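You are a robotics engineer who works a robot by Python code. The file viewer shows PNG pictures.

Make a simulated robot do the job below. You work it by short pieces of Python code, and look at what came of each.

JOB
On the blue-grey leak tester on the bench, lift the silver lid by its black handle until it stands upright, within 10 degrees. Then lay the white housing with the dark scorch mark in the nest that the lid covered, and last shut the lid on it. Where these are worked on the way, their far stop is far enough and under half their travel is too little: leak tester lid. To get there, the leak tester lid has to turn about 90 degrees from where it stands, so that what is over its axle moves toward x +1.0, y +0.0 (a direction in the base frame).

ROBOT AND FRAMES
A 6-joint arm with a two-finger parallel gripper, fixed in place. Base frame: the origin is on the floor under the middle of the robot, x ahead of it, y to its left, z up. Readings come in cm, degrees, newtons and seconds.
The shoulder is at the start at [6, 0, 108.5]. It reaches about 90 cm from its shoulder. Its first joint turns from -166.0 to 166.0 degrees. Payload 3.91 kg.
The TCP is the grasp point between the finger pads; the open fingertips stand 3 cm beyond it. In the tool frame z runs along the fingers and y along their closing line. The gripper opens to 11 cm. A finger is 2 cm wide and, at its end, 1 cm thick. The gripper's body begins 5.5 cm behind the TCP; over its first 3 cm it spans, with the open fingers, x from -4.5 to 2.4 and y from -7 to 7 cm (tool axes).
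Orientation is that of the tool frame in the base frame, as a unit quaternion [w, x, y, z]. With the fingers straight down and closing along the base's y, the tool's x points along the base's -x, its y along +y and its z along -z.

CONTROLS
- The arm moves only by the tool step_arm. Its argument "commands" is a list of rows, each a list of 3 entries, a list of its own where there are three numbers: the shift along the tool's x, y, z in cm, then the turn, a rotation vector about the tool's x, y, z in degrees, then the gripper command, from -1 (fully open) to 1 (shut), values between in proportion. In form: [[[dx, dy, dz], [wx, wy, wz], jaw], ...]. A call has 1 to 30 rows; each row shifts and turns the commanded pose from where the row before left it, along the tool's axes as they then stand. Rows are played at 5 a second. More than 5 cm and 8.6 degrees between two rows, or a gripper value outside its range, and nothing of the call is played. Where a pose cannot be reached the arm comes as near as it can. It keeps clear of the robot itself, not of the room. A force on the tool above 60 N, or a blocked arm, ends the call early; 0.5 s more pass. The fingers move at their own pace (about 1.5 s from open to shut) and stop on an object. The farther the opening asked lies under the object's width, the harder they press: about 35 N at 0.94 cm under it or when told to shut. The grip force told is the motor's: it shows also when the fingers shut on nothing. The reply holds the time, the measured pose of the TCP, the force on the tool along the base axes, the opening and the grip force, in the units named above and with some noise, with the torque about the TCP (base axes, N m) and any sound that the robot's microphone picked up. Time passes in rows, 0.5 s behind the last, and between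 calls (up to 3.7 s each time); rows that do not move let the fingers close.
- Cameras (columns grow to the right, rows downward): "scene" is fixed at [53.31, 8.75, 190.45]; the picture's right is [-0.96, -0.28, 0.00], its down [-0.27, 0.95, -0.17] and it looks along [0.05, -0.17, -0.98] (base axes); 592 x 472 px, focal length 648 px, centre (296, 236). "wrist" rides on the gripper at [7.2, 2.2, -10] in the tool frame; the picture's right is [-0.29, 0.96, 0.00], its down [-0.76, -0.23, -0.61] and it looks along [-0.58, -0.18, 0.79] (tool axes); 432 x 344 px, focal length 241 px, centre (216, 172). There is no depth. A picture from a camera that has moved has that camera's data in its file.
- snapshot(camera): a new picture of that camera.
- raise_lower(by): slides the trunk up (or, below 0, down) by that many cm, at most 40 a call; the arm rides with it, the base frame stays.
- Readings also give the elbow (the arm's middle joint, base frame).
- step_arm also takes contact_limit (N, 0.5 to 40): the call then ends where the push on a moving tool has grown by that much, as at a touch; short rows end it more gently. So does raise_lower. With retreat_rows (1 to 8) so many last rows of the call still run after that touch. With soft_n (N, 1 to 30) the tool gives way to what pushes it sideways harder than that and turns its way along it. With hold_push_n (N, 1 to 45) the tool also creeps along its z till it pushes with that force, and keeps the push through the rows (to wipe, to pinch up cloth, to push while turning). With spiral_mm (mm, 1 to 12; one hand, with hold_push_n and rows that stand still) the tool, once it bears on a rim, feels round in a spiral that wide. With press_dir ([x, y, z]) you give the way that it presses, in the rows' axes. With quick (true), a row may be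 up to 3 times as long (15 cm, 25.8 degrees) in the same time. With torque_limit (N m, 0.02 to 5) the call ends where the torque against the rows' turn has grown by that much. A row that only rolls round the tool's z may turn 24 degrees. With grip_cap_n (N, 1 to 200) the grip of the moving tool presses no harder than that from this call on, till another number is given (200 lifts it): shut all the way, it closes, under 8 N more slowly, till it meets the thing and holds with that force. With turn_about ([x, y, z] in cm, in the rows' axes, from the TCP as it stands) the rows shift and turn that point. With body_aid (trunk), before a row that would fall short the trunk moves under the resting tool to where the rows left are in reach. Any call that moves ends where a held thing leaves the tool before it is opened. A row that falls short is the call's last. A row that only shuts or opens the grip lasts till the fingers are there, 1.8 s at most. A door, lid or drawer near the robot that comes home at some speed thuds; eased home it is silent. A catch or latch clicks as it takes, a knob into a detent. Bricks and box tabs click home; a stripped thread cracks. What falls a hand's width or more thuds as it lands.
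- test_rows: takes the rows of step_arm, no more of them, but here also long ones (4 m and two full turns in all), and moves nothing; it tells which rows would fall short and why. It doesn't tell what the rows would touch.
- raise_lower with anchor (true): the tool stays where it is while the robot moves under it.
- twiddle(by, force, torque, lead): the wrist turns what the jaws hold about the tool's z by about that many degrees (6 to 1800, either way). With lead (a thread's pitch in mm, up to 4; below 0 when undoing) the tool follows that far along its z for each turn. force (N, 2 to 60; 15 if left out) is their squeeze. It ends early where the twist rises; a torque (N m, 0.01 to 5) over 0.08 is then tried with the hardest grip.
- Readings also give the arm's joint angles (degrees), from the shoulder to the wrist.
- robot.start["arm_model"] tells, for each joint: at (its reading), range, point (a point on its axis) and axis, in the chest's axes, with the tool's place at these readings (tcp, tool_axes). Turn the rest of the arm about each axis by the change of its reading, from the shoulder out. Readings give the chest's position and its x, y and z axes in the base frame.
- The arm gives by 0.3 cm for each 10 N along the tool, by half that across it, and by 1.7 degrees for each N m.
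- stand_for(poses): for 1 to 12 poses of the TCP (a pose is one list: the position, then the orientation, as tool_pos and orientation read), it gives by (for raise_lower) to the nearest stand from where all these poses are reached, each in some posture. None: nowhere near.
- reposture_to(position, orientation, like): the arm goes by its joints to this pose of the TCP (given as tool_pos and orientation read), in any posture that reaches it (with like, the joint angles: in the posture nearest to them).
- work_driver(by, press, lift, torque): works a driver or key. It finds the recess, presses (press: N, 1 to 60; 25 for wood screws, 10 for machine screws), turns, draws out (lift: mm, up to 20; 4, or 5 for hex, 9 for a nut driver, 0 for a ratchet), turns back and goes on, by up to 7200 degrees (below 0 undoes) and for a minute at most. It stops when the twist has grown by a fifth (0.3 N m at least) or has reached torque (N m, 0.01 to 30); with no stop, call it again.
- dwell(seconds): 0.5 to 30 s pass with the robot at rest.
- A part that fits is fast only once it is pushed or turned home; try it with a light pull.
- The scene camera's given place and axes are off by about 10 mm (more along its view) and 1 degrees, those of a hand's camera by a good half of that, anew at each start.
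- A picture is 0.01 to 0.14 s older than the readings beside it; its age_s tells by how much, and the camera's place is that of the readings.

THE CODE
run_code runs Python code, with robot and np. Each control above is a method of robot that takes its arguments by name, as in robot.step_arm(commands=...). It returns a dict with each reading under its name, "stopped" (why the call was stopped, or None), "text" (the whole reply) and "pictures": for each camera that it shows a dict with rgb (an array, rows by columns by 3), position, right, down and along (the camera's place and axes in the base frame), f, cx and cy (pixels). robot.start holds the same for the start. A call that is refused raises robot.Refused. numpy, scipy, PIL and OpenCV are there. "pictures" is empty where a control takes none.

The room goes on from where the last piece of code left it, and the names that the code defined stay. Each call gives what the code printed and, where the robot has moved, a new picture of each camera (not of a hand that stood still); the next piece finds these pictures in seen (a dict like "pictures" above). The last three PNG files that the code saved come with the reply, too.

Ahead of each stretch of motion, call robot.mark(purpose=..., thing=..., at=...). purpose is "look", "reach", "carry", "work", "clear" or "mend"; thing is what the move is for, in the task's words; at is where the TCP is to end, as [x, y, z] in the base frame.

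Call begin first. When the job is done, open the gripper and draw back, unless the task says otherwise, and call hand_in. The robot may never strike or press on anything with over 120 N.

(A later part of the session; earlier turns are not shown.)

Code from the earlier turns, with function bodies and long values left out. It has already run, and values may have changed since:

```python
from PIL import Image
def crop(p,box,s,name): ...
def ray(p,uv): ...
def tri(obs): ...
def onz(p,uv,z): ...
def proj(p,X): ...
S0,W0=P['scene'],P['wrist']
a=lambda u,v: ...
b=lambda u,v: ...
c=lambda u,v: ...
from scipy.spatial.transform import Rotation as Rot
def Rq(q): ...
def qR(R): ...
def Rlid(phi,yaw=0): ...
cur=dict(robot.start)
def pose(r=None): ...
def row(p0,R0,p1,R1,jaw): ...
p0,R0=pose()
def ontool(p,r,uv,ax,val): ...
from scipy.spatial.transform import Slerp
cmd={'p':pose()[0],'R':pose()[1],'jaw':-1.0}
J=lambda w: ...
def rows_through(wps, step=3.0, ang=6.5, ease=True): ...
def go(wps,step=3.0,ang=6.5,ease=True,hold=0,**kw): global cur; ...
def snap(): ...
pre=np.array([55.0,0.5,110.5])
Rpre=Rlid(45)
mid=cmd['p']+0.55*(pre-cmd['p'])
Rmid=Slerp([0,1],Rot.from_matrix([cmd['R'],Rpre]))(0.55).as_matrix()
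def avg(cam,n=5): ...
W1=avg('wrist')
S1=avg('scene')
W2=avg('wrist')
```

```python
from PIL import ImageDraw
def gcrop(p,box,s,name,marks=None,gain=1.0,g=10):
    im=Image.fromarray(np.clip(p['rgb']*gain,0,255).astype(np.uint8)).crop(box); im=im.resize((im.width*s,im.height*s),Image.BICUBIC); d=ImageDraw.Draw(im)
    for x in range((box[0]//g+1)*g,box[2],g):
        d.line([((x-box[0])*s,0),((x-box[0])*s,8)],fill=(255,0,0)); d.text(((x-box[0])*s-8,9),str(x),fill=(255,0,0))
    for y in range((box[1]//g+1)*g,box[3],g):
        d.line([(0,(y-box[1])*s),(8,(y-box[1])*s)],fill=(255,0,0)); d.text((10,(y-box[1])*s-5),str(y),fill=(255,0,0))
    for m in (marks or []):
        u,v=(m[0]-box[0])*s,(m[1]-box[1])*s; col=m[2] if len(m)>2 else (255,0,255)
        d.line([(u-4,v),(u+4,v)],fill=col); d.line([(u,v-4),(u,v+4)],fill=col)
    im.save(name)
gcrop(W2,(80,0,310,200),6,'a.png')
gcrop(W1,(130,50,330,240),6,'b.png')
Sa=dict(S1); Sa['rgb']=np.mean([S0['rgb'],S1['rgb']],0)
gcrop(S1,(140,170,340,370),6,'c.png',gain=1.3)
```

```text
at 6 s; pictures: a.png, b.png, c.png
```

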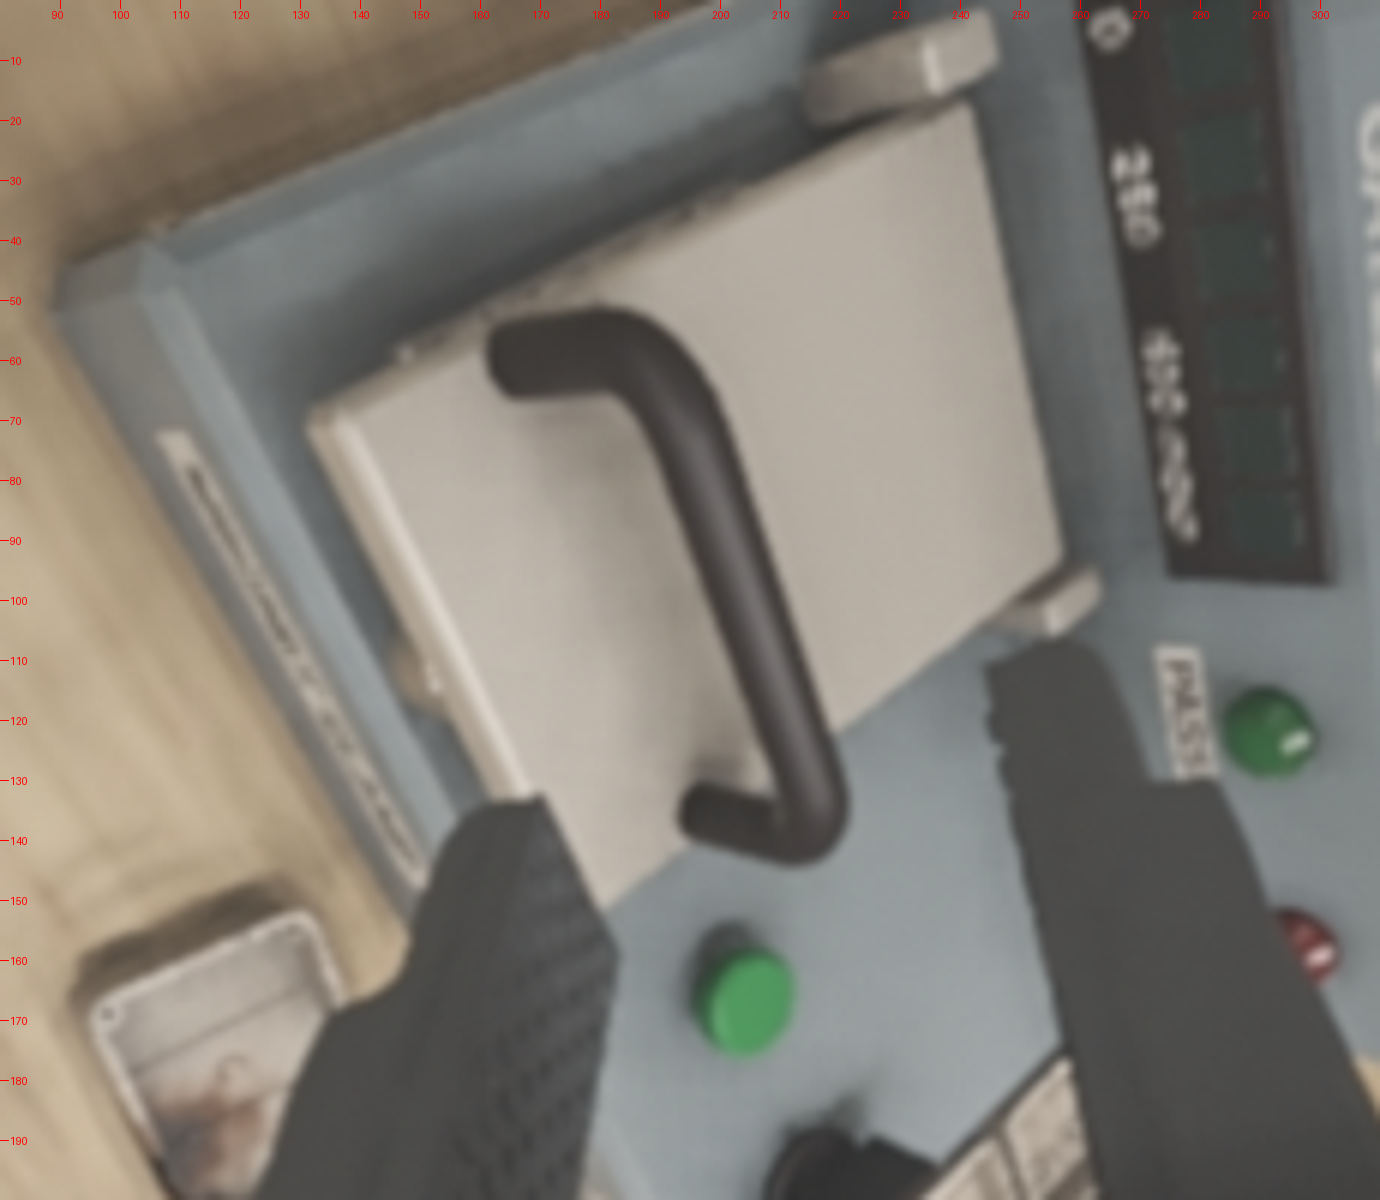

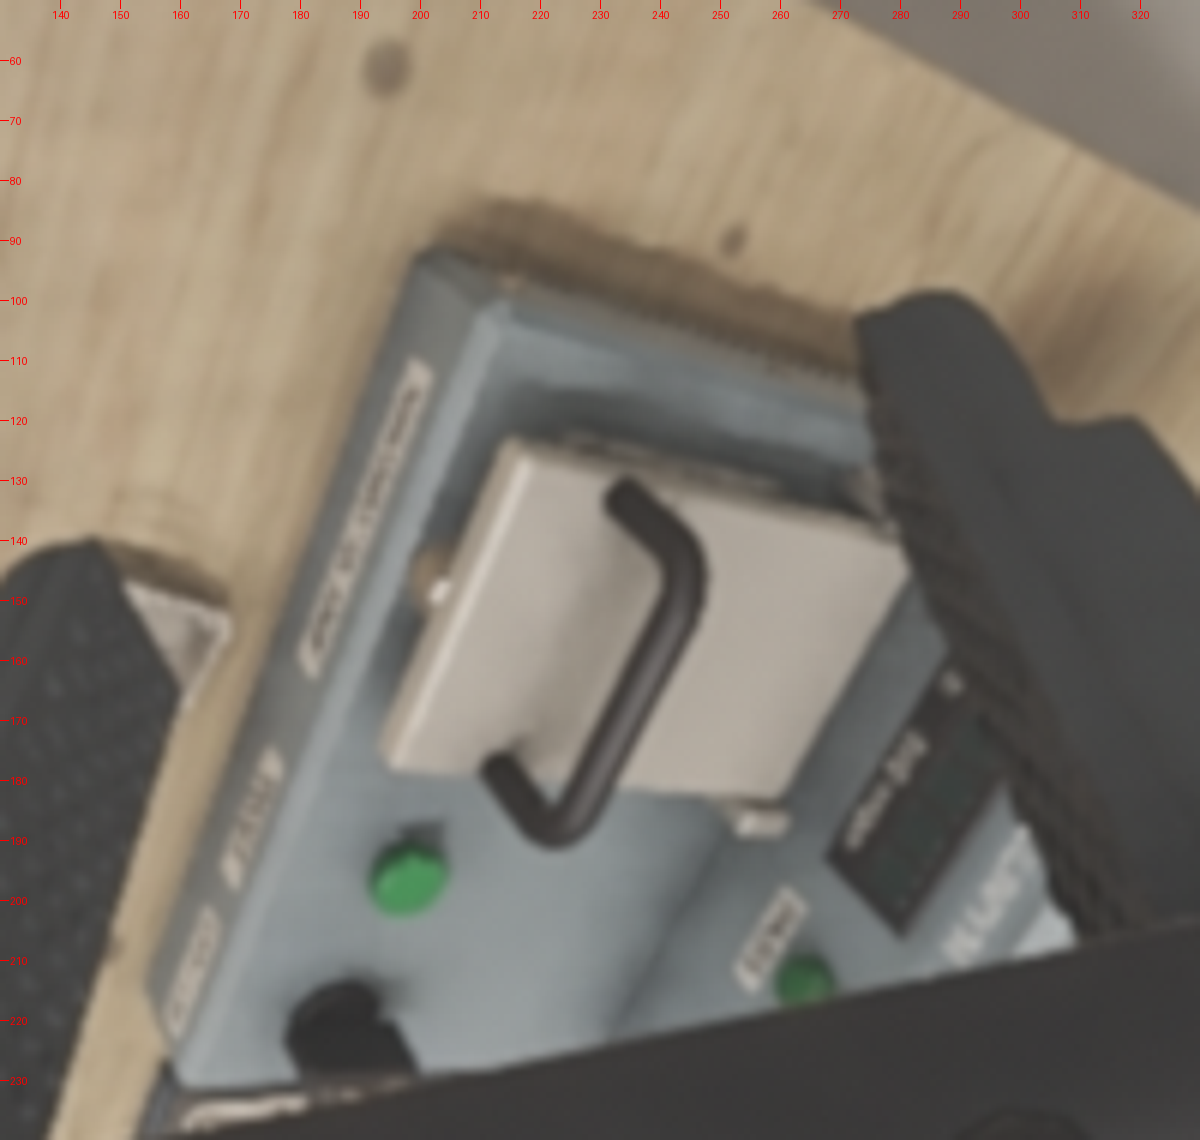

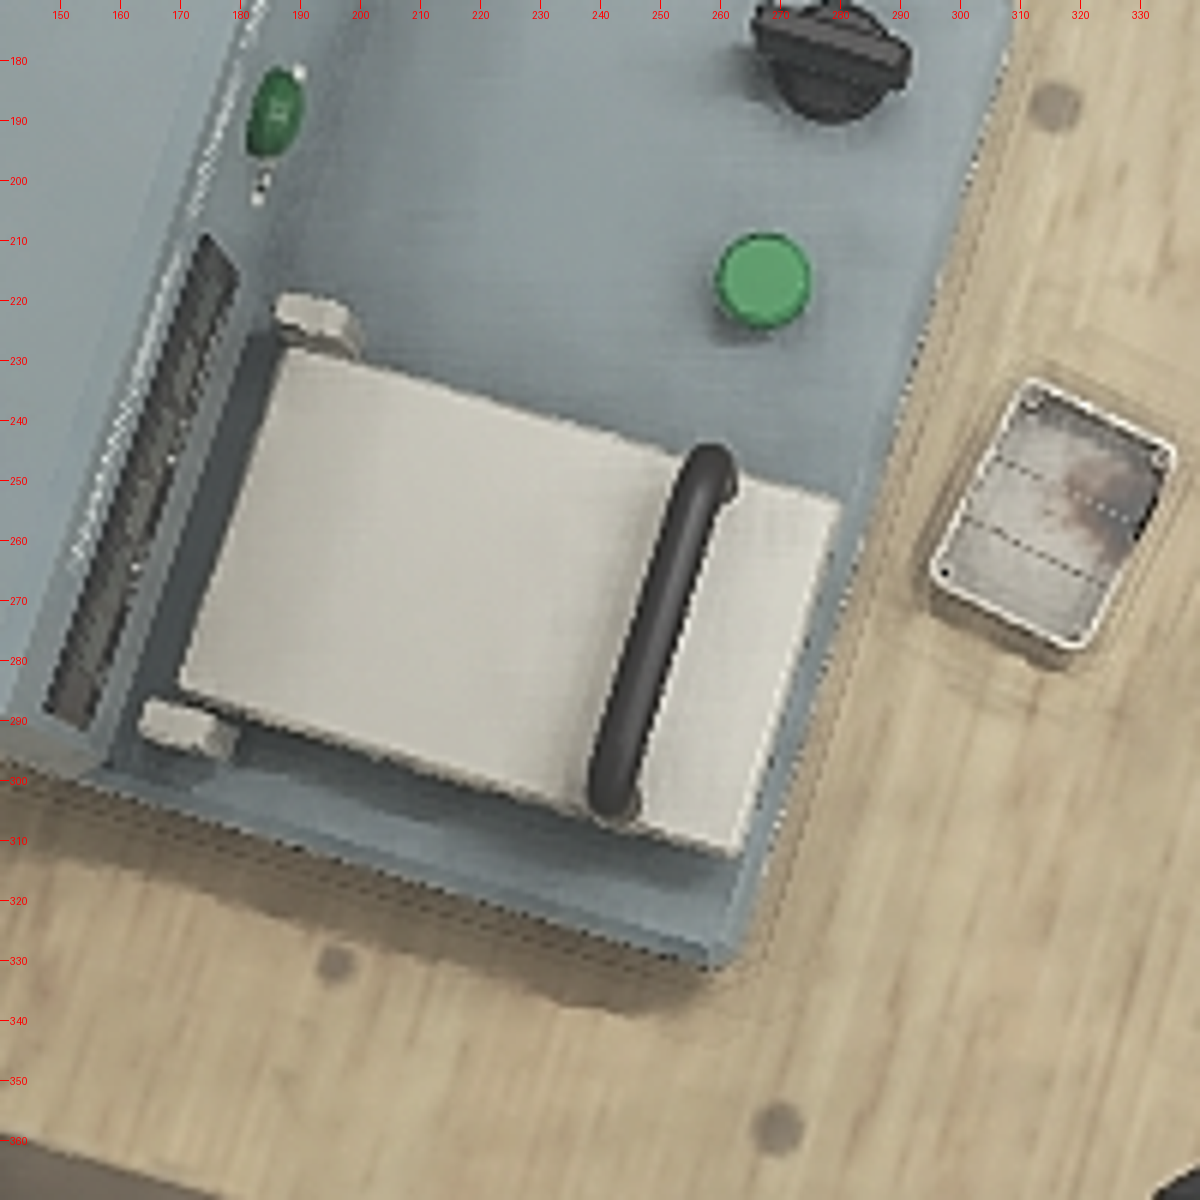

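```python
from scipy.optimize import least_squares
A=lambda u,v:(80+u/6,v/6); B=lambda u,v:(130+u/6,50+v/6); C=lambda u,v:(140+u/6,170+v/6); c8=lambda u,v:(110+u/8,140+v/8); t3=lambda u,v:(u/3,v/3)
V={'S':S0,'W0':W0,'W1':W1,'W2':W2}
obs={
'bA':{'S':C(778,1128),'W0':c8(828,130),'W1':B(387,68),'W2':t3(112,45)},
'bB':{'S':C(336,965),'W0':c8(924,458),'W1':B(733,240)},
'b1':{'S':b(267,885),'W0':c(695,378),'W1':t3(316,195)},
'b3':{'S':b(537,355),'W0':c(210,425),'W1':t3(128,621)},
'b4':{'S':b(627,481),'W0':c(210,308),'W1':t3(8,555)},
'b5':{'S':b(594,265),'W0':c(117,425),'W1':t3(91,684)},
'b6':{'S':b(637,90),'W0':c(12,562),'W1':t3(85,779)},
'green':{'S':C(763,280),'W0':c8(203,610),'W1':B(408,882),'W2':A(750,1003)},
'rearL':{'S':C(179,685),'W2':A(972,105)},
'rearR':{'S':C(285,348),'W1':B(778,800),'W2':A(1064,556)},
'FL':{'S':C(738,855),'W2':A(338,420),'W1':B(524,452),'W0':c8(630,450)},
'FR':{'S':C(841,502),'W1':B(393,768),'W0':c8(305,535)},
'dT':{'S':C(206,233),'W1':B(903,940),'W2':A(1337,587)},
'dB':{'S':C(240,272),'W1':B(824,858),'W2':A(1166,577)},
'lamp':{'S':C(275,113),'W2':A(1270,732),'W1':B(804,985)},
'legL':{'W2':A(515,360),'W1':B(623,497),'W0':c8(657,545)},
'legR':{'W2':A(700,810),'W1':B(498,770),'W0':c8(365,613)},
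'h1':{'W2':A(108,1017),'S':C(1073,632)},
'h2':{'S':C(944,572),'W2':A(295,927),'W1':B(217,625)},
'D1':{'W1':t3(179,293),'S':b(416,793)},'D2':{'W1':t3(283,302),'S':b(319,781)},
'brL':{'W2':A(962,50),'S':C(175,722)},'brR':{'W2':A(1070,600),'S':C(310,312),'W1':B(762,824)},
}
fing=[((1,-1,10.98),(345/3,60+265/3)),((-1,-1,10.98),(392/3,60+340/3)),((1,1,10.98),(936/3,60+95/3)),((-1,1,10.98),(942/3,60+190/3)),
((1,-1,7.0),B(97,538)),((1,1,7.0),B(855,317)),((1,-1,4.01),A(541,793)),((-1,-1,4.01),A(619,955)),((1,1,4.01),A(985,663))]
pp,RR=pose(robot.start)
WT={'position':RR.T@(W0['position']-pp),'right':RR.T@W0['right'],'down':RR.T@W0['down'],'along':RR.T@W0['along'],'f':W0['f'],'cx':216.,'cy':172.}
print(WT)
def adj(p,d,fs=0):
    M=np.c_[p['right'],p['down'],p['along']]; M2=M@Rot.from_rotvec(np.radians(d[3:6])).as_matrix()
    q=dict(p); q['position']=p['position']+M@d[:3]; q['right'],q['down'],q['along']=M2.T; q['f']=p['f']*(1+fs); return q
def BA(obs,V,fing,fsig=0.002,verbose=True):
    names=list(obs); wn=[k for k in V if k!='S']
    X0=np.array([tri([(V[v],uv) for v,uv in obs[n].items()])[0] for n in names])
    def unpack(x):
        cams={'S':adj(V['S'],x[0:6],x[12])}
        for i,k in enumerate(wn): cams[k]=adj(adj(V[k],x[6:12],x[13]),x[18+6*i:24+6*i])
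        return cams,x[18+6*len(wn):].reshape(-1,3)
    def res(x):
        cams,X=unpack(x); r=[]
        for n,Xi in zip(names,X):
            for v,uv in obs[n].items(): r+=list((proj(cams[v],Xi)-uv)/(0.5 if v=='S' else 0.7))
            if n[0]=='b' and n[1]!='r': r.append((Xi[2]-x[14])/0.03)
        wt=adj(WT,x[6:12],x[13])
        for (sx,sy,w),uv in fing: r+=list((proj(wt,[sx*(1+x[15]),sy*(w/2+x[16]),3+x[17]])-uv)/0.7)
        r+=list(x[0:6]/[1,1,1.5,1,1,1])+list(x[6:12]/[.6,.6,1,.6,.6,.6])+[x[12]/fsig,x[13]/fsig,x[15]/.1,x[16]/.1,x[17]/.15]
        for i in range(len(wn)): r+=list(x[18+6*i:24+6*i]/[.05,.05,.05,.12,.12,.12])
        return np.array(r)
    x0=np.r_[np.zeros(18+6*len(wn)),X0.ravel()]; x0[14]=92
    s=least_squares(res,x0,loss='soft_l1',f_scale=1.5); cams,X=unpack(s.x)
    cov=np.linalg.inv(s.jac.T@s.jac); sd=np.sqrt(np.diag(cov))
    if verbose:
        print('cost',s.cost,len(s.fun)-len(s.x),'S',s.x[:6],'W',s.x[6:12],'f',s.x[12:14]*100,'bench',s.x[14],sd[14],'fing',s.x[15:18])
        for i,(n,Xi) in enumerate(zip(names,X)): print(n,Xi,sd[18+6*len(wn)+3*i:][:3],{v:round(float(np.linalg.norm(proj(cams[v],Xi)-uv)),1) for v,uv in obs[n].items()})
        wt=adj(WT,s.x[6:12],s.x[13]); print([np.round(proj(wt,[sx*(1+s.x[15]),sy*(w/2+s.x[16]),3+s.x[17]])-uv,1) for (sx,sy,w),uv in fing])
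    return s.x,cams,dict(zip(names,X))
x,cams,X=BA(obs,V,fing)
x2,cams2,X2=BA(obs,V,fing,fsig=0.05)
```

```text
{'position': array([ 7.27,  2.16, -9.92]), 'right': array([-0.29,  0.96, -0.  ]), 'down': array([-0.76, -0.23, -0.61]), 'along': array([-0.58, -0.17,  0.79]), 'f': 240.6, 'cx': 216.0, 'cy': 172.0}
cost 65.51171292873354 89 S [-0.24 -0.9   0.34  0.37  0.36 -0.14] W [0.21 0.23 1.32 0.29 0.16 0.6 ] f [0.01 0.02] bench 89.94957930035845 0.32199263322967747 fing [-0.07  0.1  -0.01]
bA [56.85  9.45 89.95] [0.19 0.1  0.32] {'S': 0.1, 'W0': 0.2, 'W1': 0.2, 'W2': 0.2}
bB [68.84  8.66 89.95] [0.27 0.13 0.32] {'S': 0.1, 'W0': 0.4, 'W1': 0.1}
b1 [45.82  5.18 89.95] [0.15 0.11 0.32] {'S': 0.2, 'W0': 0.1, 'W1': 0.3}
b3 [ 41.08 -17.72  89.95] [0.14 0.24 0.32] {'S': 0.1, 'W0': 0.4, 'W1': 0.2}
b4 [ 36.44 -13.82  89.95] [0.13 0.22 0.32] {'S': 0.1, 'W0': 0.8, 'W1': 0.4}
b5 [ 39.8  -21.92  89.95] [0.14 0.27 0.32] {'S': 0.2, 'W0': 0.6, 'W1': 0.1}
b6 [ 40.01 -29.36  89.95] [0.17 0.33 0.32] {'S': 0.6, 'W0': 22.9, 'W1': 0.8}
green [ 62.92 -10.36  95.94] [0.22 0.19 0.31] {'S': 0.3, 'W0': 0.3, 'W1': 0.2, 'W2': 0.1}
rearL [73.21  3.38 98.03] [0.28 0.13 0.28] {'S': 0.0, 'W2': 0.0}
rearR [73.31 -5.16 97.93] [0.29 0.17 0.29] {'S': 0.5, 'W1': 0.7, 'W2': 0.4}
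FL [59.36  3.47 97.76] [0.2  0.1  0.31] {'S': 0.3, 'W2': 0.8, 'W1': 0.5, 'W0': 0.6}
FR [59.41 -5.24 97.83] [0.2  0.16 0.31] {'S': 0.2, 'W1': 0.0, 'W0': 0.6}
dT [ 74.76  -6.37 103.32] [0.28 0.17 0.24] {'S': 0.0, 'W1': 0.3, 'W2': 0.1}
dB [74.62 -6.3  99.46] [0.29 0.17 0.27] {'S': 0.2, 'W1': 0.5, 'W2': 0.4}
lamp [ 74.57  -9.84 101.46] [0.29 0.19 0.26] {'S': 0.3, 'W2': 0.5, 'W1': 0.4}
legL [62.24  3.14 98.09] [0.35 0.14 0.49] {'W2': 0.3, 'W1': 0.3, 'W0': 0.3}
legR [62.11 -4.62 98.34] [0.47 0.37 0.65] {'W2': 0.4, 'W1': 0.5, 'W0': 0.3}
h1 [53.09 -4.7  90.99] [0.16 0.18 0.51] {'W2': 0.4, 'S': 0.3}
h2 [56.74 -5.18 91.4 ] [0.18 0.16 0.38] {'S': 0.1, 'W2': 0.2, 'W1': 0.2}
D1 [41.5   0.35 91.5 ] [0.13 0.15 0.47] {'W1': 0.2, 'S': 0.1}
D2 [45.11  0.93 91.41] [0.14 0.14 0.45] {'W1': 0.1, 'S': 0.0}
brL [72.98  4.26 98.27] [0.28 0.13 0.28] {'W2': 0.0, 'S': 0.0}
brR [73.   -6.08 98.09] [0.28 0.17 0.28] {'W2': 0.1, 'S': 0.0, 'W1': 0.2}
[array([-0.1,  0.2]), array([ 0.3, -0.4]), array([-0. , -0.4]), array([0.1, 0.6]), array([-0.2, -0.2]), array([-0.1, -0.1]), array([0.2, 0.2]), array([-0.2, -0.2]), array([-0. ,  0.4])]
cost 65.16977216326353 89 S [-0.29 -0.99 -0.07  0.28  0.42 -0.08] W [0.23 0.22 1.2  0.23 0.08 0.61] f [1.11 0.89] bench 90.12988071589344 0.39078187234773515 fing [-0.06  0.1  -0.01]
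bA [56.8   9.39 90.13] [0.2  0.12 0.39] {'S': 0.2, 'W0': 0.2, 'W1': 0.2, 'W2': 0.3}
bB [68.69  8.58 90.13] [0.33 0.17 0.39] {'S': 0.1, 'W0': 0.3, 'W1': 0.1}
b1 [45.85  5.17 90.13] [0.15 0.11 0.39] {'S': 0.3, 'W0': 0.1, 'W1': 0.3}
b3 [ 41.14 -17.54  90.13] [0.16 0.32 0.39] {'S': 0.1, 'W0': 0.4, 'W1': 0.2}
b4 [ 36.53 -13.67  90.13] [0.18 0.28 0.39] {'S': 0.1, 'W0': 0.9, 'W1': 0.4}
b5 [ 39.87 -21.7   90.13] [0.17 0.38 0.39] {'S': 0.2, 'W0': 0.7, 'W1': 0.2}
b6 [ 40.08 -29.07  90.13] [0.19 0.49 0.39] {'S': 0.6, 'W0': 22.9, 'W1': 0.7}
green [ 62.81 -10.27  96.05] [0.25 0.22 0.34] {'S': 0.2, 'W0': 0.2, 'W1': 0.2, 'W2': 0.1}
rearL [73.05  3.34 98.1 ] [0.35 0.14 0.3 ] {'S': 0.0, 'W2': 0.0}
rearR [73.13 -5.14 97.99] [0.36 0.17 0.3 ] {'S': 0.5, 'W1': 0.7, 'W2': 0.4}
FL [59.3   3.46 97.86] [0.21 0.11 0.33] {'S': 0.3, 'W2': 0.7, 'W1': 0.5, 'W0': 0.6}
FR [59.33 -5.2  97.93] [0.22 0.17 0.33] {'S': 0.3, 'W1': 0.1, 'W0': 0.7}
dT [ 74.58  -6.35 103.33] [0.36 0.17 0.24] {'S': 0.0, 'W1': 0.3, 'W2': 0.1}
dB [74.44 -6.28 99.5 ] [0.37 0.18 0.28] {'S': 0.2, 'W1': 0.5, 'W2': 0.3}
lamp [ 74.39  -9.8  101.48] [0.37 0.2  0.26] {'S': 0.3, 'W2': 0.4, 'W1': 0.4}
legL [62.17  3.12 98.17] [0.36 0.14 0.5 ] {'W2': 0.2, 'W1': 0.3, 'W0': 0.4}
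legR [62.04 -4.6  98.4 ] [0.47 0.37 0.64] {'W2': 0.4, 'W1': 0.5, 'W0': 0.2}
h1 [53.06 -4.64 91.21] [0.16 0.2  0.57] {'W2': 0.4, 'S': 0.3}
h2 [56.68 -5.13 91.59] [0.2  0.18 0.45] {'S': 0.1, 'W2': 0.2, 'W1': 0.2}
D1 [41.55  0.37 91.59] [0.15 0.15 0.48] {'W1': 0.1, 'S': 0.1}
D2 [45.14  0.94 91.53] [0.15 0.14 0.47] {'W1': 0.1, 'S': 0.0}
brL [72.82  4.21 98.34] [0.35 0.14 0.29] {'W2': 0.0, 'S': 0.0}
brR [72.82 -6.06 98.15] [0.36 0.17 0.29] {'W2': 0.1, 'S': 0.0, 'W1': 0.2}
[array([-0. ,  0.2]), array([ 0.4, -0.4]), array([-0.1, -0.4]), array([0.2, 0.5]), array([-0.2, -0.2]), array([-0.1, -0.1]), array([0.2, 0.2]), array([-0.2, -0.2]), array([-0. ,  0.4])]
at 6 s; pictures: none, as the robot has not moved
```

```python
del obs['b6']['W0']
x,cams,X=BA(obs,V,fing,verbose=False); print(x[:18])
from scipy.ndimage import map_coordinates
def edges_across(p,c0,c1,n=8,half=9):
    g=p['rgb'].astype(float).mean(2); c0=np.array(c0);c1=np.array(c1); t=(c1-c0)/np.linalg.norm(c1-c0); nn=np.array([-t[1],t[0]]); out=[]
    ss=np.arange(-half,half+.01,.1)
    for k in np.linspace(0,1,n):
        cc=c0+(c1-c0)*k; pts=cc+ss[:,None]*nn; v=map_coordinates(g,[pts[:,1]-.5,pts[:,0]-.5],order=3); dv=np.gradient(v)
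        m=len(ss)//2; out.append((pts[np.argmin(dv[:m])],pts[m+np.argmax(dv[m:])]))
    return out
E={'W2':edges_across(W2,A(705,450),A(785,690)),'W1':edges_across(W1,B(672,640),B(605,765),half=6),'S':edges_across(S1,C(690,520),C(630,730),half=7),'W0':edges_across(W0,c8(470,692),c8(580,666),half=5)}
def barres(q):
    o=np.array([q[0],-0.9,q[1]]); d=np.array([q[3],1,0]); r=[]
    for v in E:
        for e in E[v]:
            for uv in e:
                oo,dd=ray(cams[v],uv); n=np.cross(d,dd); n/=np.linalg.norm(n); r.append(abs((oo-o)@n)-q[2])
    return np.array(r)
s=least_squares(barres,[62.2,101.5,.55,0]); print('bar',s.x,s.fun.std())
for k,o in {'consFarR':{'W2':t3(985,548),'S':(199,122)},'consBackR':{'W2':t3(1068,465),'S':(147,99)},'brLfrontTop':{'W2':A(932,66),'S':C(205,730)},'brLbackTop':{'W2':A(993,38),'S':C(143,715)},'brLfoot':{'W2':A(815,97),'S':C(232,742)},'deck':{'W2':A(172,288),'W1':B(500,322)},'FLbot':{'W2':A(306,418),'W1':B(508,438)}}.items():
    print(k,*tri([(cams[v],uv) for v,uv in o.items()]))
for k in ['FL','FR','rearL','rearR','legL','legR','brL','brR','dT','h1','h2']: print(k,X[k])
# console top front edge
for uv in [t3(975,20),t3(1005,20),t3(983,300),t3(1005,300)]:
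    for xx in [74.8,75.3]:
        o,d=ray(cams['W2'],uv); print(o+d*(xx-o[0])/d[0])
```

```text
[-0.29 -0.68  0.13  0.54  0.37 -0.02  0.2   0.17  1.36  0.18  0.17  0.63
  0.    0.   89.82 -0.06  0.1   0.04]
bar [ 62.48 101.34   0.55   0.  ] 0.037797017882380164
consFarR [ 74.55 -18.61 106.19] [0.21833319457138575, 0.21833319457136227]
consBackR [ 82.36 -19.43 106.76] [0.0038590180221142857, 0.0038590180221221427]
brLfrontTop [72.39  4.18 98.06] [0.0033014511840236582, 0.003301451184024199]
brLbackTop [73.87  4.22 98.26] [0.04089403557468648, 0.040894035574686564]
brLfoot [72.24  4.18 95.24] [0.02530922411895805, 0.02530922411895887]
deck [59.45  5.45 94.61] [0.04395282519872227, 0.04395282519870993]
FLbot [59.42  3.47 96.84] [0.010526642908966688, 0.0105266429089649]
FL [59.44  3.44 97.66]
FR [59.47 -5.3  97.75]
rearL [73.34  3.33 97.93]
rearR [73.42 -5.25 97.84]
legL [62.33  3.1  98.01]
legR [62.17 -4.67 98.28]
brL [73.11  4.21 98.17]
brR [73.11 -6.17 98.  ]
dT [ 74.87  -6.45 103.25]
h1 [53.14 -4.77 90.87]
h2 [56.8  -5.26 91.28]
[ 74.8    2.43 106.28]
[ 75.3    2.34 106.04]
[ 74.8    2.27 107.16]
[ 75.3    2.18 106.93]
[ 74.8   -6.53 106.27]
[ 75.3   -6.8  106.03]
[ 74.8   -6.49 107.06]
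[ 75.3   -6.75 106.84]
at 6 s; pictures: none, as the robot has not moved
```

```python
AM=robot.start['arm_model']
def fk(q,chest=np.array([0.09,0,108.56])):
    p=np.array(AM['tcp']); R=np.array(AM['tool_axes']).T
    for i in range(6,-1,-1):
        ax=np.array(AM['axis'][i]); 
        if not ax.any(): continue
        M=Rot.from_rotvec(ax/np.linalg.norm(ax)*np.radians(q[i]-AM['at'][i])).as_matrix(); o=np.array(AM['point'][i]); p=o+M@(p-o); R=M@R
    return p+chest,R
def ik(p,R,q0,dz=0):
    idx=[0,1,3,4,5,6]
    def f(v):
        q=np.zeros(7);q[idx]=v; a_,b_=fk(q,np.array([0.09,0,108.56+dz])); return np.r_[a_-p,20*Rot.from_matrix(b_@R.T).as_rotvec(),1e-4*(v-np.array(q0)[idx])]
    s=least_squares(f,np.array(q0)[idx]); q=np.zeros(7); q[idx]=s.x; return q,np.abs(s.fun[:6]).max()
H=np.array([73.1,-0.9,97.3]); bar0=np.array([62.45,-0.9,101.35])
def barat(th): return H+Rot.from_euler('y',th,degrees=True).apply(bar0-H)
def lidpose(th,phi,depth):
    R=Rlid(phi); return barat(th)-R[:,2]*(3-depth),R
for dz in [0,6]:
  for ph0,ph1 in [(35,15 if dz==0 else 11)]:
    q=cur['joint angles']
    for th in [0,15,30,45,60,75,90,95]:
        ph=np.interp(th,[0,90],[ph0,ph1]); p,R=lidpose(th,ph,np.interp(th,[0,90],[1.2,.6])); q,e=ik(p,R,q,dz); print(dz,th,round(ph),barat(th),p,q.round(0),round(e,2))
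```

```text
0 0 35 [ 62.45  -0.9  101.35] [ 61.42  -0.9  102.82] [ 1. 33.  0. 91.  2. 21. 88.] 0.0
0 15 32 [ 63.86  -0.9  103.97] [ 62.86  -0.9  105.59] [ 1. 33.  0. 84.  1. 32. 88.] 0.0
0 30 28 [ 65.9   -0.9  106.13] [ 64.95  -0.9  107.89] [ 1. 35.  0. 74.  1. 42. 89.] 0.0
0 45 25 [ 68.43  -0.9  107.69] [ 67.55  -0.9  109.6 ] [ 1. 39.  0. 64.  0. 52. 89.] 0.0
0 60 22 [ 71.28  -0.9  108.55] [ 70.47  -0.9  110.59] [ 1. 45.  0. 51.  0. 62. 89.] 0.0
0 75 18 [ 74.26  -0.9  108.64] [ 73.53  -0.9  110.82] [ 1. 53.  0. 36.  0. 73. 89.] 0.0
0 90 15 [ 77.15  -0.9  107.95] [ 76.53  -0.9  110.27] [ 1. 65.  0. 15.  0. 85. 89.] 0.0
0 95 15 [ 78.06  -0.9  107.56] [ 77.44  -0.9  109.87] [ 1. 68.  0.  9.  0. 88. 89.] 0.0
6 0 35 [ 62.45  -0.9  101.35] [ 61.42  -0.9  102.82] [ 1. 40.  0. 93.  3. 12. 86.] 0.0
6 15 31 [ 63.86  -0.9  103.97] [ 62.88  -0.9  105.6 ] [ 1. 39.  0. 86.  1. 24. 88.] 0.0
6 30 27 [ 65.9   -0.9  106.13] [ 64.99  -0.9  107.91] [ 1. 40.  0. 77.  1. 36. 89.] 0.0
6 45 23 [ 68.43  -0.9  107.69] [ 67.61  -0.9  109.63] [ 1. 44.  0. 66.  0. 47. 89.] 0.0
6 60 19 [ 71.28  -0.9  108.55] [ 70.57  -0.9  110.63] [ 1. 50.  0. 53.  0. 58. 89.] 0.0
6 75 15 [ 74.26  -0.9  108.64] [ 73.66  -0.9  110.86] [ 1. 58.  0. 38.  0. 70. 89.] 0.0
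6 90 11 [ 77.15  -0.9  107.95] [ 76.69  -0.9  110.31] [ 1. 69.  0. 15.  0. 84. 89.] 0.0
6 95 11 [ 78.06  -0.9  107.56] [ 77.6   -0.9  109.91] [ 1. 73.  0.  8.  0. 88. 89.] 0.0
at 6 s; pictures: none, as the robot has not moved
```

```python
pg,Rg=lidpose(0,35,1.2)
robot.mark(purpose='reach',thing='black handle of the leak tester lid',at=list(map(float,pg)))
r3=go([(pg-Rg[:,2]*3.5,Rg,J(3.0)),(pg,Rg,J(3.0))],step=1.8,ang=4)
W3=avg('wrist'); S3=avg('scene')
def wc(p): return adj(p,x[6:12],x[13])
def barmarks(cam,ctr,r=.55,ys=np.linspace(-2.5,2.5,6)):
    out=[]
    for y in ys:
        c_=np.array(ctr)+[0,y,0]; n=np.cross([0,1,0],c_-cam['position']); n/=np.linalg.norm(n)
        out+=[tuple(proj(cam,c_+n*r)),tuple(proj(cam,c_-n*r))]
    return out
gcrop(W3,(60,0,360,230),4,'a.png',marks=barmarks(wc(W3),bar0)+[tuple(proj(wc(W3),X[k])) for k in X])
```

```text
8 rows; clock: 8.5
tool_pos: [61.34, -0.86, 102.81]
orientation: [0.211, 0.676, 0.673, 0.213]
wrist_force: [-0.2, 0.7, 0.7]
torque: [0.01, -0.01, -0.01]
opening: 2.97
grip_force: 0.0
joint angles: [1.3, 32.8, 0.0, 90.8, 2.5, 21.4, 86.8]
elbow: [22.94, -0.44, 140.64]
joints allow a turn about the tool's z of: [80.0, -260.0]
trunk travel left (down, up): [-52.5, 6.5]
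chest position: [0.0, -0.02, 108.5]
chest axes: [[1.0, 0.0, -0.0008], [0.0, 1.0, -0.0004], [0.0008, 0.0004, 1.0]]
err [-0.08  0.04 -0.01] [ 0.23  0.1  -0.18]
at 8 s; pictures: scene, wrist, a.png
```

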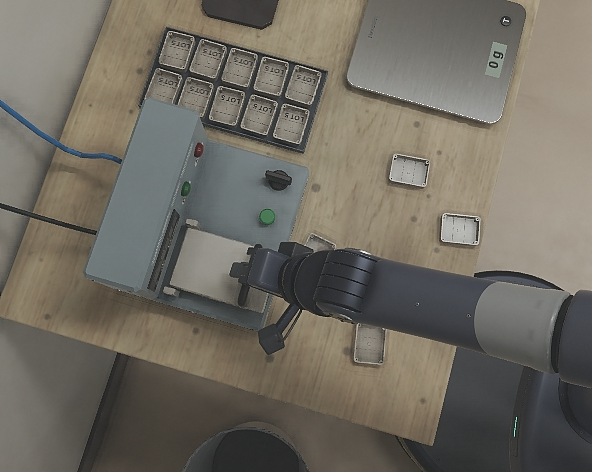

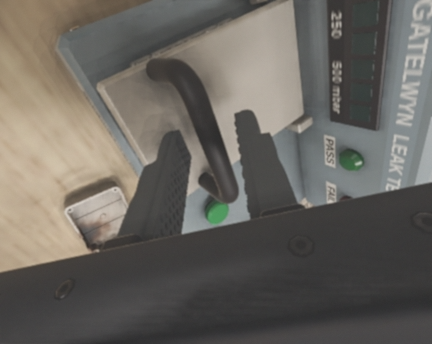

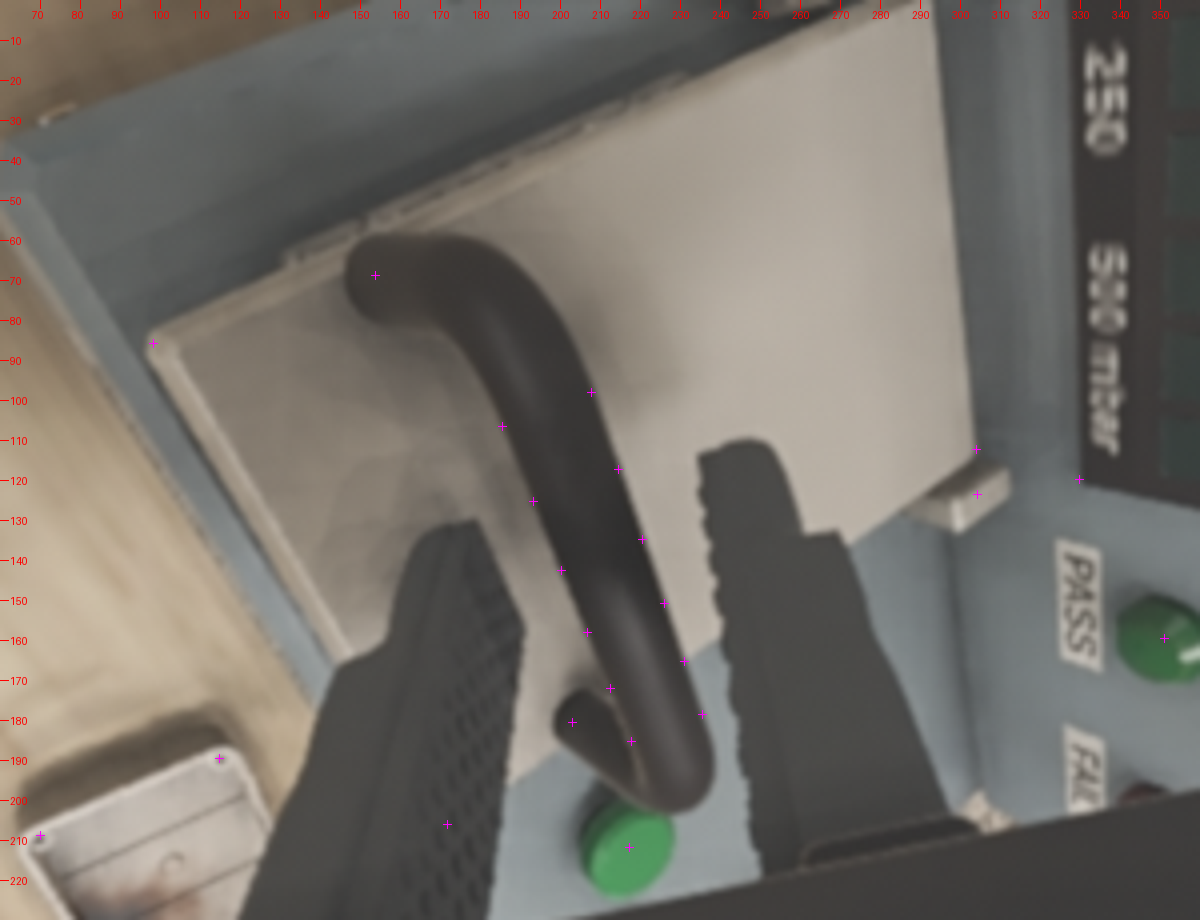

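```python
D=lambda u,v:(60+u/4,v/4)
V['W3']=W3
for k,uv in {'green':D(628,852),'rearR':D(977,455),'dB':D(1080,484),'lamp':D(1164,638),'h1':D(40,845),'h2':D(218,764),'brR':D(978,496),'FL':D(160,348)}.items(): obs[k]['W3']=uv
fing+=[((1,-1,2.97),D(474,518)),((-1,-1,2.97),D(526,628)),((1,1,2.97),D(697,455))]
x,cams,X=BA(obs,V,fing)
E['W3']=edges_across(W3,D(550,420),D(640,660),half=17)
s=least_squares(barres,[62.2,101.5,.55,0],loss='soft_l1',f_scale=.03); print('bar',s.x,s.fun.std())
for k,o in {'consFarR':{'W2':t3(985,548),'S':(199,122)},'consBackR':{'W2':t3(1068,465),'S':(147,99)},'brLfrontTop':{'W2':A(932,66),'S':C(205,730)},'brLbackTop':{'W2':A(993,38),'S':C(143,715)},'deck':{'W2':A(172,288),'W1':B(500,322)}}.items():
    print(k,*tri([(cams[v],uv) for v,uv in o.items()]))
robot.mark(purpose='reach',thing='black handle of the leak tester lid',at=list(map(float,pg)))
r4=go([(pg,Rg,1.0)],hold=2,grip_cap_n=18)
```

```text
cost 14.267992384611759 109 S [-0.56 -0.86  0.29  0.44  0.54  0.03] W [0.21 0.16 1.37 0.13 0.15 0.66] f [0.01 0.03] bench 89.87573687162882 0.23525536648337017 fing [-0.06  0.09  0.05]
bA [56.93  9.39 89.88] [0.14 0.08 0.24] {'S': 0.1, 'W0': 0.2, 'W1': 0.1, 'W2': 0.1}
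bB [68.93  8.56 89.88] [0.19 0.11 0.24] {'S': 0.1, 'W0': 0.3, 'W1': 0.0}
b1 [45.88  5.16 89.87] [0.12 0.09 0.24] {'S': 0.2, 'W0': 0.0, 'W1': 0.3}
b3 [ 41.07 -17.76  89.88] [0.12 0.17 0.24] {'S': 0.0, 'W0': 0.3, 'W1': 0.2}
b4 [ 36.43 -13.85  89.88] [0.12 0.16 0.24] {'S': 0.1, 'W0': 0.5, 'W1': 0.4}
b5 [ 39.77 -21.97  89.88] [0.12 0.2  0.24] {'S': 0.1, 'W0': 0.2, 'W1': 0.1}
b6 [ 39.86 -29.48  89.87] [0.14 0.24 0.24] {'S': 0.1, 'W1': 0.4}
green [ 62.93 -10.44  95.91] [0.13 0.13 0.21] {'S': 0.4, 'W0': 0.1, 'W1': 0.2, 'W2': 0.2, 'W3': 0.3}
rearL [73.31  3.28 97.95] [0.19 0.1  0.24] {'S': 0.0, 'W2': 0.0}
rearR [73.35 -5.29 97.9 ] [0.2  0.13 0.21] {'S': 0.7, 'W1': 0.6, 'W2': 0.2, 'W3': 0.3}
FL [59.49  3.38 97.59] [0.12 0.07 0.22] {'S': 0.6, 'W2': 0.6, 'W1': 0.5, 'W0': 0.6, 'W3': 0.2}
FR [59.46 -5.32 97.77] [0.14 0.12 0.25] {'S': 0.2, 'W1': 0.1, 'W0': 0.7}
dT [ 74.83  -6.48 103.27] [0.19 0.13 0.2 ] {'S': 0.0, 'W1': 0.2, 'W2': 0.1}
dB [74.68 -6.42 99.42] [0.19 0.12 0.2 ] {'S': 0.2, 'W1': 0.4, 'W2': 0.4, 'W3': 0.1}
lamp [ 74.66  -9.95 101.39] [0.19 0.14 0.19] {'S': 0.4, 'W2': 0.4, 'W1': 0.3, 'W3': 0.4}
legL [62.33  3.06 98.  ] [0.33 0.13 0.47] {'W2': 0.3, 'W1': 0.2, 'W0': 0.4}
legR [62.17 -4.71 98.28] [0.44 0.36 0.61] {'W2': 0.4, 'W1': 0.6, 'W0': 0.1}
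h1 [53.11 -4.72 91.19] [0.11 0.12 0.28] {'W2': 0.5, 'S': 0.4, 'W3': 0.3}
h2 [56.75 -5.24 91.4 ] [0.12 0.12 0.26] {'S': 0.2, 'W2': 0.3, 'W1': 0.2, 'W3': 0.2}
D1 [41.54  0.34 91.43] [0.12 0.13 0.42] {'W1': 0.2, 'S': 0.1}
D2 [45.15  0.9  91.32] [0.12 0.12 0.39] {'W1': 0.1, 'S': 0.1}
brL [73.08  4.16 98.19] [0.19 0.1  0.23] {'W2': 0.0, 'S': 0.0}
brR [73.07 -6.18 98.04] [0.18 0.12 0.21] {'W2': 0.1, 'S': 0.1, 'W1': 0.3, 'W3': 0.3}
[array([-0.1,  0.2]), array([ 0.4, -0.3]), array([-0.1, -0.6]), array([0.1, 0.6]), array([-0.2, -0.2]), array([-0.1, -0.2]), array([0.2, 0.2]), array([-0.1, -0.1]), array([-0.1,  0.4]), array([0.5, 0.3]), array([-0.4, -0.1]), array([ 0.2, -0.1])]
bar [ 62.48 101.34   0.55   0.  ] 0.03491847040805114
consFarR [ 74.5  -18.61 106.21] [0.2233174284232018, 0.2233174284232217]
consBackR [ 82.28 -19.43 106.79] [0.006740944454975628, 0.0067409444549886115]
brLfrontTop [72.36  4.13 98.08] [0.0018237096472062638, 0.0018237096472041648]
brLbackTop [73.84  4.17 98.28] [0.0389407292773461, 0.03894072927734601]
deck [59.47  5.42 94.6 ] [0.04627699049712319, 0.04627699049712273]
3 rows; clock: 10.3
tool_pos: [61.47, -0.89, 102.84]
orientation: [0.212, 0.673, 0.676, 0.212]
wrist_force: [1.3, -2.8, 2.5]
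mean force: [0.18, -0.5, 0.9]
torque: [0.0, 0.03, 0.22]
opening: 1.17
grip_force: 17.2
joint angles: [1.3, 32.9, 0.0, 90.4, 2.4, 21.9, 86.4]
elbow: [22.94, -0.44, 140.64]
joints allow a turn about the tool's z of: [80.0, -260.0]
trunk travel left (down, up): [-52.5, 6.5]
chest position: [0.0, -0.04, 108.51]
chest axes: [[1.0, 0.0, -0.0008], [0.0, 1.0, -0.0002], [0.0008, 0.0002, 1.0]]
err [0.05 0.01 0.02] [-0.07  0.1   0.23]
at 10 s; pictures: scene, wrist
```

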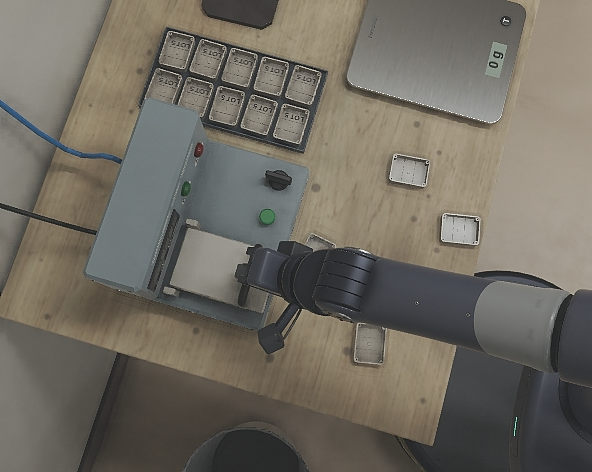

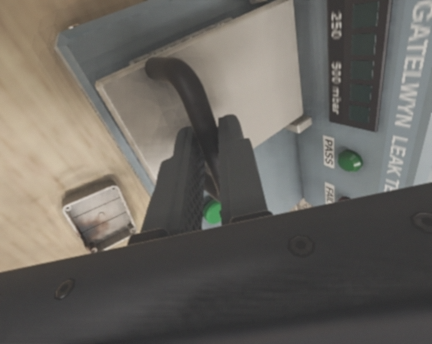

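```python
PH=lambda th:np.interp(th,[0,90],[35,14.5]); DP=lambda th:np.interp(th,[0,15,90],[1.2,1.2,0.65])
arc=lambda ths:[lidpose(t,PH(t),DP(t))+(1.0,) for t in ths]
wps=arc(np.arange(2.5,60.1,2.5))
robot.mark(purpose='work',thing='leak tester lid',at=list(map(float,wps[-1][0])))
r5=go(wps,step=0.8,ang=4,contact_limit=25,hold=3)
W4=avg('wrist'); S4=avg('scene')
def lidpt(p,th): return H+Rot.from_euler('y',th,degrees=True).apply(np.array(p)-H)
gcrop(W4,(60,0,400,240),4,'a.png',marks=barmarks(wc(W4),barat(60))+[tuple(proj(wc(W4),lidpt(X[k],60))) for k in ['FL','FR','rearL','rearR','legL','legR']]+[tuple(proj(wc(W4),X[k]))+((0,255,255),) for k in ['green','dT','dB','brL','brR','lamp']])
```

```text
21 rows; clock: 16.2
tool_pos: [70.34, -0.84, 110.53]
orientation: [0.131, 0.691, 0.699, 0.131]
wrist_force: [-2.8, -1.7, 0.3]
mean force: [-3.17, -1.04, 0.67]
torque: [0.01, 0.17, 0.28]
opening: 1.17
grip_force: 17.5
joint angles: [1.1, 45.2, 0.0, 50.9, 0.7, 62.6, 88.0]
elbow: [29.54, -0.22, 136.14]
joints allow a turn about the tool's z of: [80.0, -260.0]
trunk travel left (down, up): [-52.5, 6.5]
chest position: [0.01, -0.04, 108.5]
chest axes: [[1.0, 0.0, -0.0008], [0.0, 1.0, -0.0003], [0.0008, 0.0003, 1.0]]
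err [-0.17  0.06 -0.  ] [-0.12 -0.02  0.64]
at 16 s; pictures: scene, wrist, a.png
```

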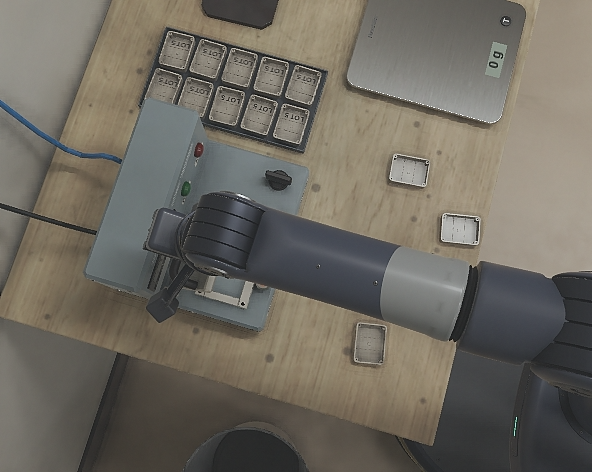

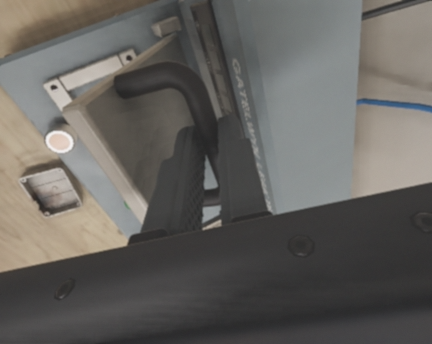

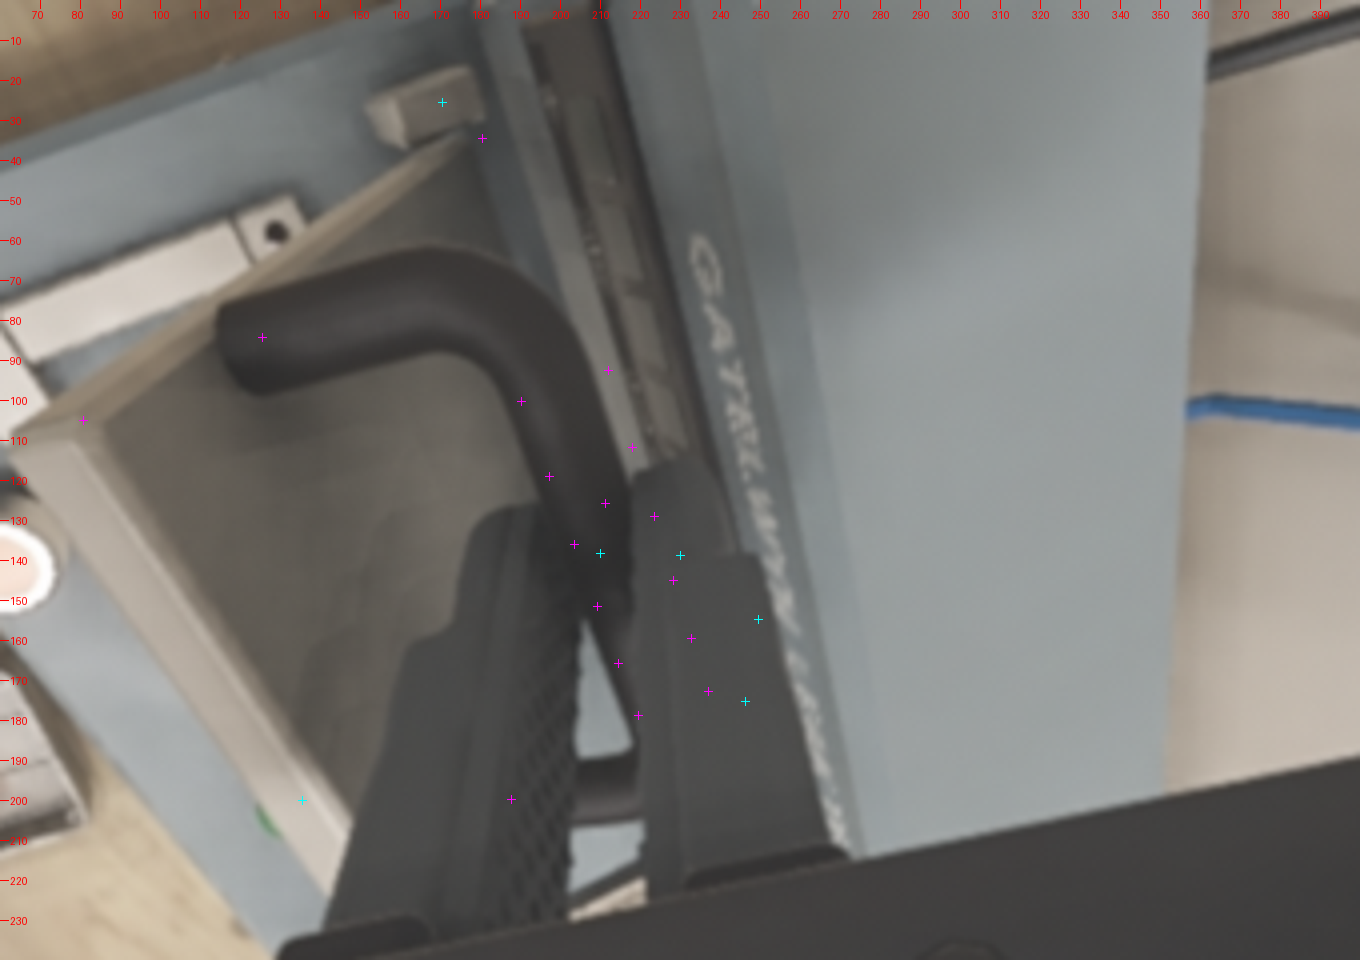

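```python
from scipy.ndimage import gaussian_filter
def refine(p,uv,rad=1.6):
    g=gaussian_filter(p['rgb'].astype(float).mean(2),0.6); gy,gx=np.gradient(g)
    co=[[uv[1]-.5],[uv[0]-.5]]; n=np.array([map_coordinates(gx,co,order=1)[0],map_coordinates(gy,co,order=1)[0]]); n/=np.linalg.norm(n)
    ss=np.arange(-rad,rad+.01,.05); pts=np.array(uv)+ss[:,None]*n; v=map_coordinates(g,[pts[:,1]-.5,pts[:,0]-.5],order=3)
    return pts[np.argmax(np.gradient(v))]
def tube(yl,Rb,xb=62.48,zb=101.34):
    pts=[[xb,yl,z] for z in np.arange(97,zb-Rb,.02)]+[[xb,yl-Rb+Rb*np.cos(t),zb-Rb+Rb*np.sin(t)] for t in np.linspace(0,np.pi/2,100)]+[[xb,y,zb] for y in np.arange(yl-Rb,-4.5,-.02)]
    return np.array(pts)
def sil(cam,uvs,pts,r=.55):
    out=[]
    for uv in uvs:
        o,d=ray(cam,uv); out.append(np.linalg.norm(np.cross(pts-o,d),axis=1).min()-r)
    return out
s3=[refine(W3,D(*q)) for q in [(400,234),(440,233),(480,241),(520,265),(555,310),(590,385),(400,325),(430,330),(460,360),(500,425)]]
s2=[refine(W2,A(*q)) for q in [(540,318),(600,308),(650,322),(700,372),(730,440),(545,398),(600,394),(630,415),(660,470)]]
s1=[refine(W1,B(*q)) for q in [(660,500),(695,535),(708,575),(625,528),(655,555),(665,585)]]
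s=least_squares(lambda q:sil(cams['W3'],s3,tube(*q))+sil(cams['W2'],s2,tube(*q))+sil(cams['W1'],s1,tube(*q)),[2.9,1.3,62.48,101.34],diff_step=1e-3); print(s.x,s.fun.std()); TB=tube(*s.x); TBq=s.x
s4=[refine(W4,D(*q)) for q in [(250,297),(330,272),(400,250),(450,248),(510,268),(560,315),(590,370),(615,440),(290,390),(360,368),(430,350),(480,367),(510,410),(535,480),(600,660)]]
def fitlid(cam,uvs,pobs,th0):
    def mv(P_,q): return H+Rot.from_euler('y',q[0],degrees=True).apply(P_-H)+[q[1],q[3],q[2]]
    def f(q):
        r=list(np.array(sil(cam,uvs,mv(TB,q)))/.02)+[q[3]/.05]
        for k,uv in pobs.items(): r+=list((proj(cam,mv(X[k],q))-uv)/2)
        return r
    s=least_squares(f,[th0,0,0,0],x_scale=[1,.1,.1,.1],jac='3-point'); sd=np.sqrt(np.diag(np.linalg.inv(s.jac.T@s.jac)))
    return s.x,sd,mv(np.array([TBq[2],-0.9,TBq[3]]),s.x),s.fun
q,sd,bc,fun=fitlid(wc(W4),s4,{'FL':D(80,425),'rearL':D(470,140)},60); print(q,sd,bc,fun)
pp,RR=pose(); print('bar in tool',RR.T@(bc-pp),'radius',np.linalg.norm((bc-H)[[0,2]]),np.linalg.norm((bar0-H)[[0,2]]))
def yline(o):
    def f(q):
        r=[]
        for cam,uv in o:
            oo,dd=ray(cam,uv); n=np.cross([0,1,0],dd); r.append((oo-[q[0],0,q[1]])@n/np.linalg.norm(n))
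        return r
    s=least_squares(f,[75,106]); return s.x,s.fun
print('back',yline([(wc(W4),refine(W4,D(1204,130))),(wc(W4),refine(W4,D(1170,700))),(cams['W2'],refine(W2,t3(1092,60))),(cams['W2'],refine(W2,t3(1073,420))),(cams['S'],refine(S1,a(120,385))),(cams['S'],refine(S1,a(228,65)))]))
print('front top',yline([(wc(W4),D(750,90)),(wc(W4),D(860,830)),(cams['W2'],t3(1005,20)),(cams['W2'],t3(1005,300))]))
print('front low',yline([(wc(W4),D(700,20)),(wc(W4),D(835,700)),(cams['W2'],t3(975,20)),(cams['W2'],t3(983,300))]))
```

```text
[  2.99   1.23  62.53 101.23] 0.02429399604255957
[60.71 -0.28  0.2   0.  ] [0.77 0.15 0.09 0.02] [ 71.07  -0.9  108.64] [ 1.33 -0.11 -0.3  -0.82  0.02  1.62  0.17  0.36  0.13  0.17  0.47  0.03
  0.56  0.66  0.96  0.08 -1.78  1.    0.3   0.47]
bar in tool [-0.06 -0.01  2.03] radius 11.519980147033126 11.394077408899756
back (array([ 82.59, 106.73]), array([ 0.02,  0.07, -0.07,  0.02,  0.1 , -0.15]))
front top (array([ 74.69, 107.17]), array([-0.28,  0.27, -0.03,  0.05]))
front low (array([ 74.92, 106.21]), array([-0.05,  0.05, -0.01,  0.01]))
at 16 s; pictures: none, as the robot has not moved
```

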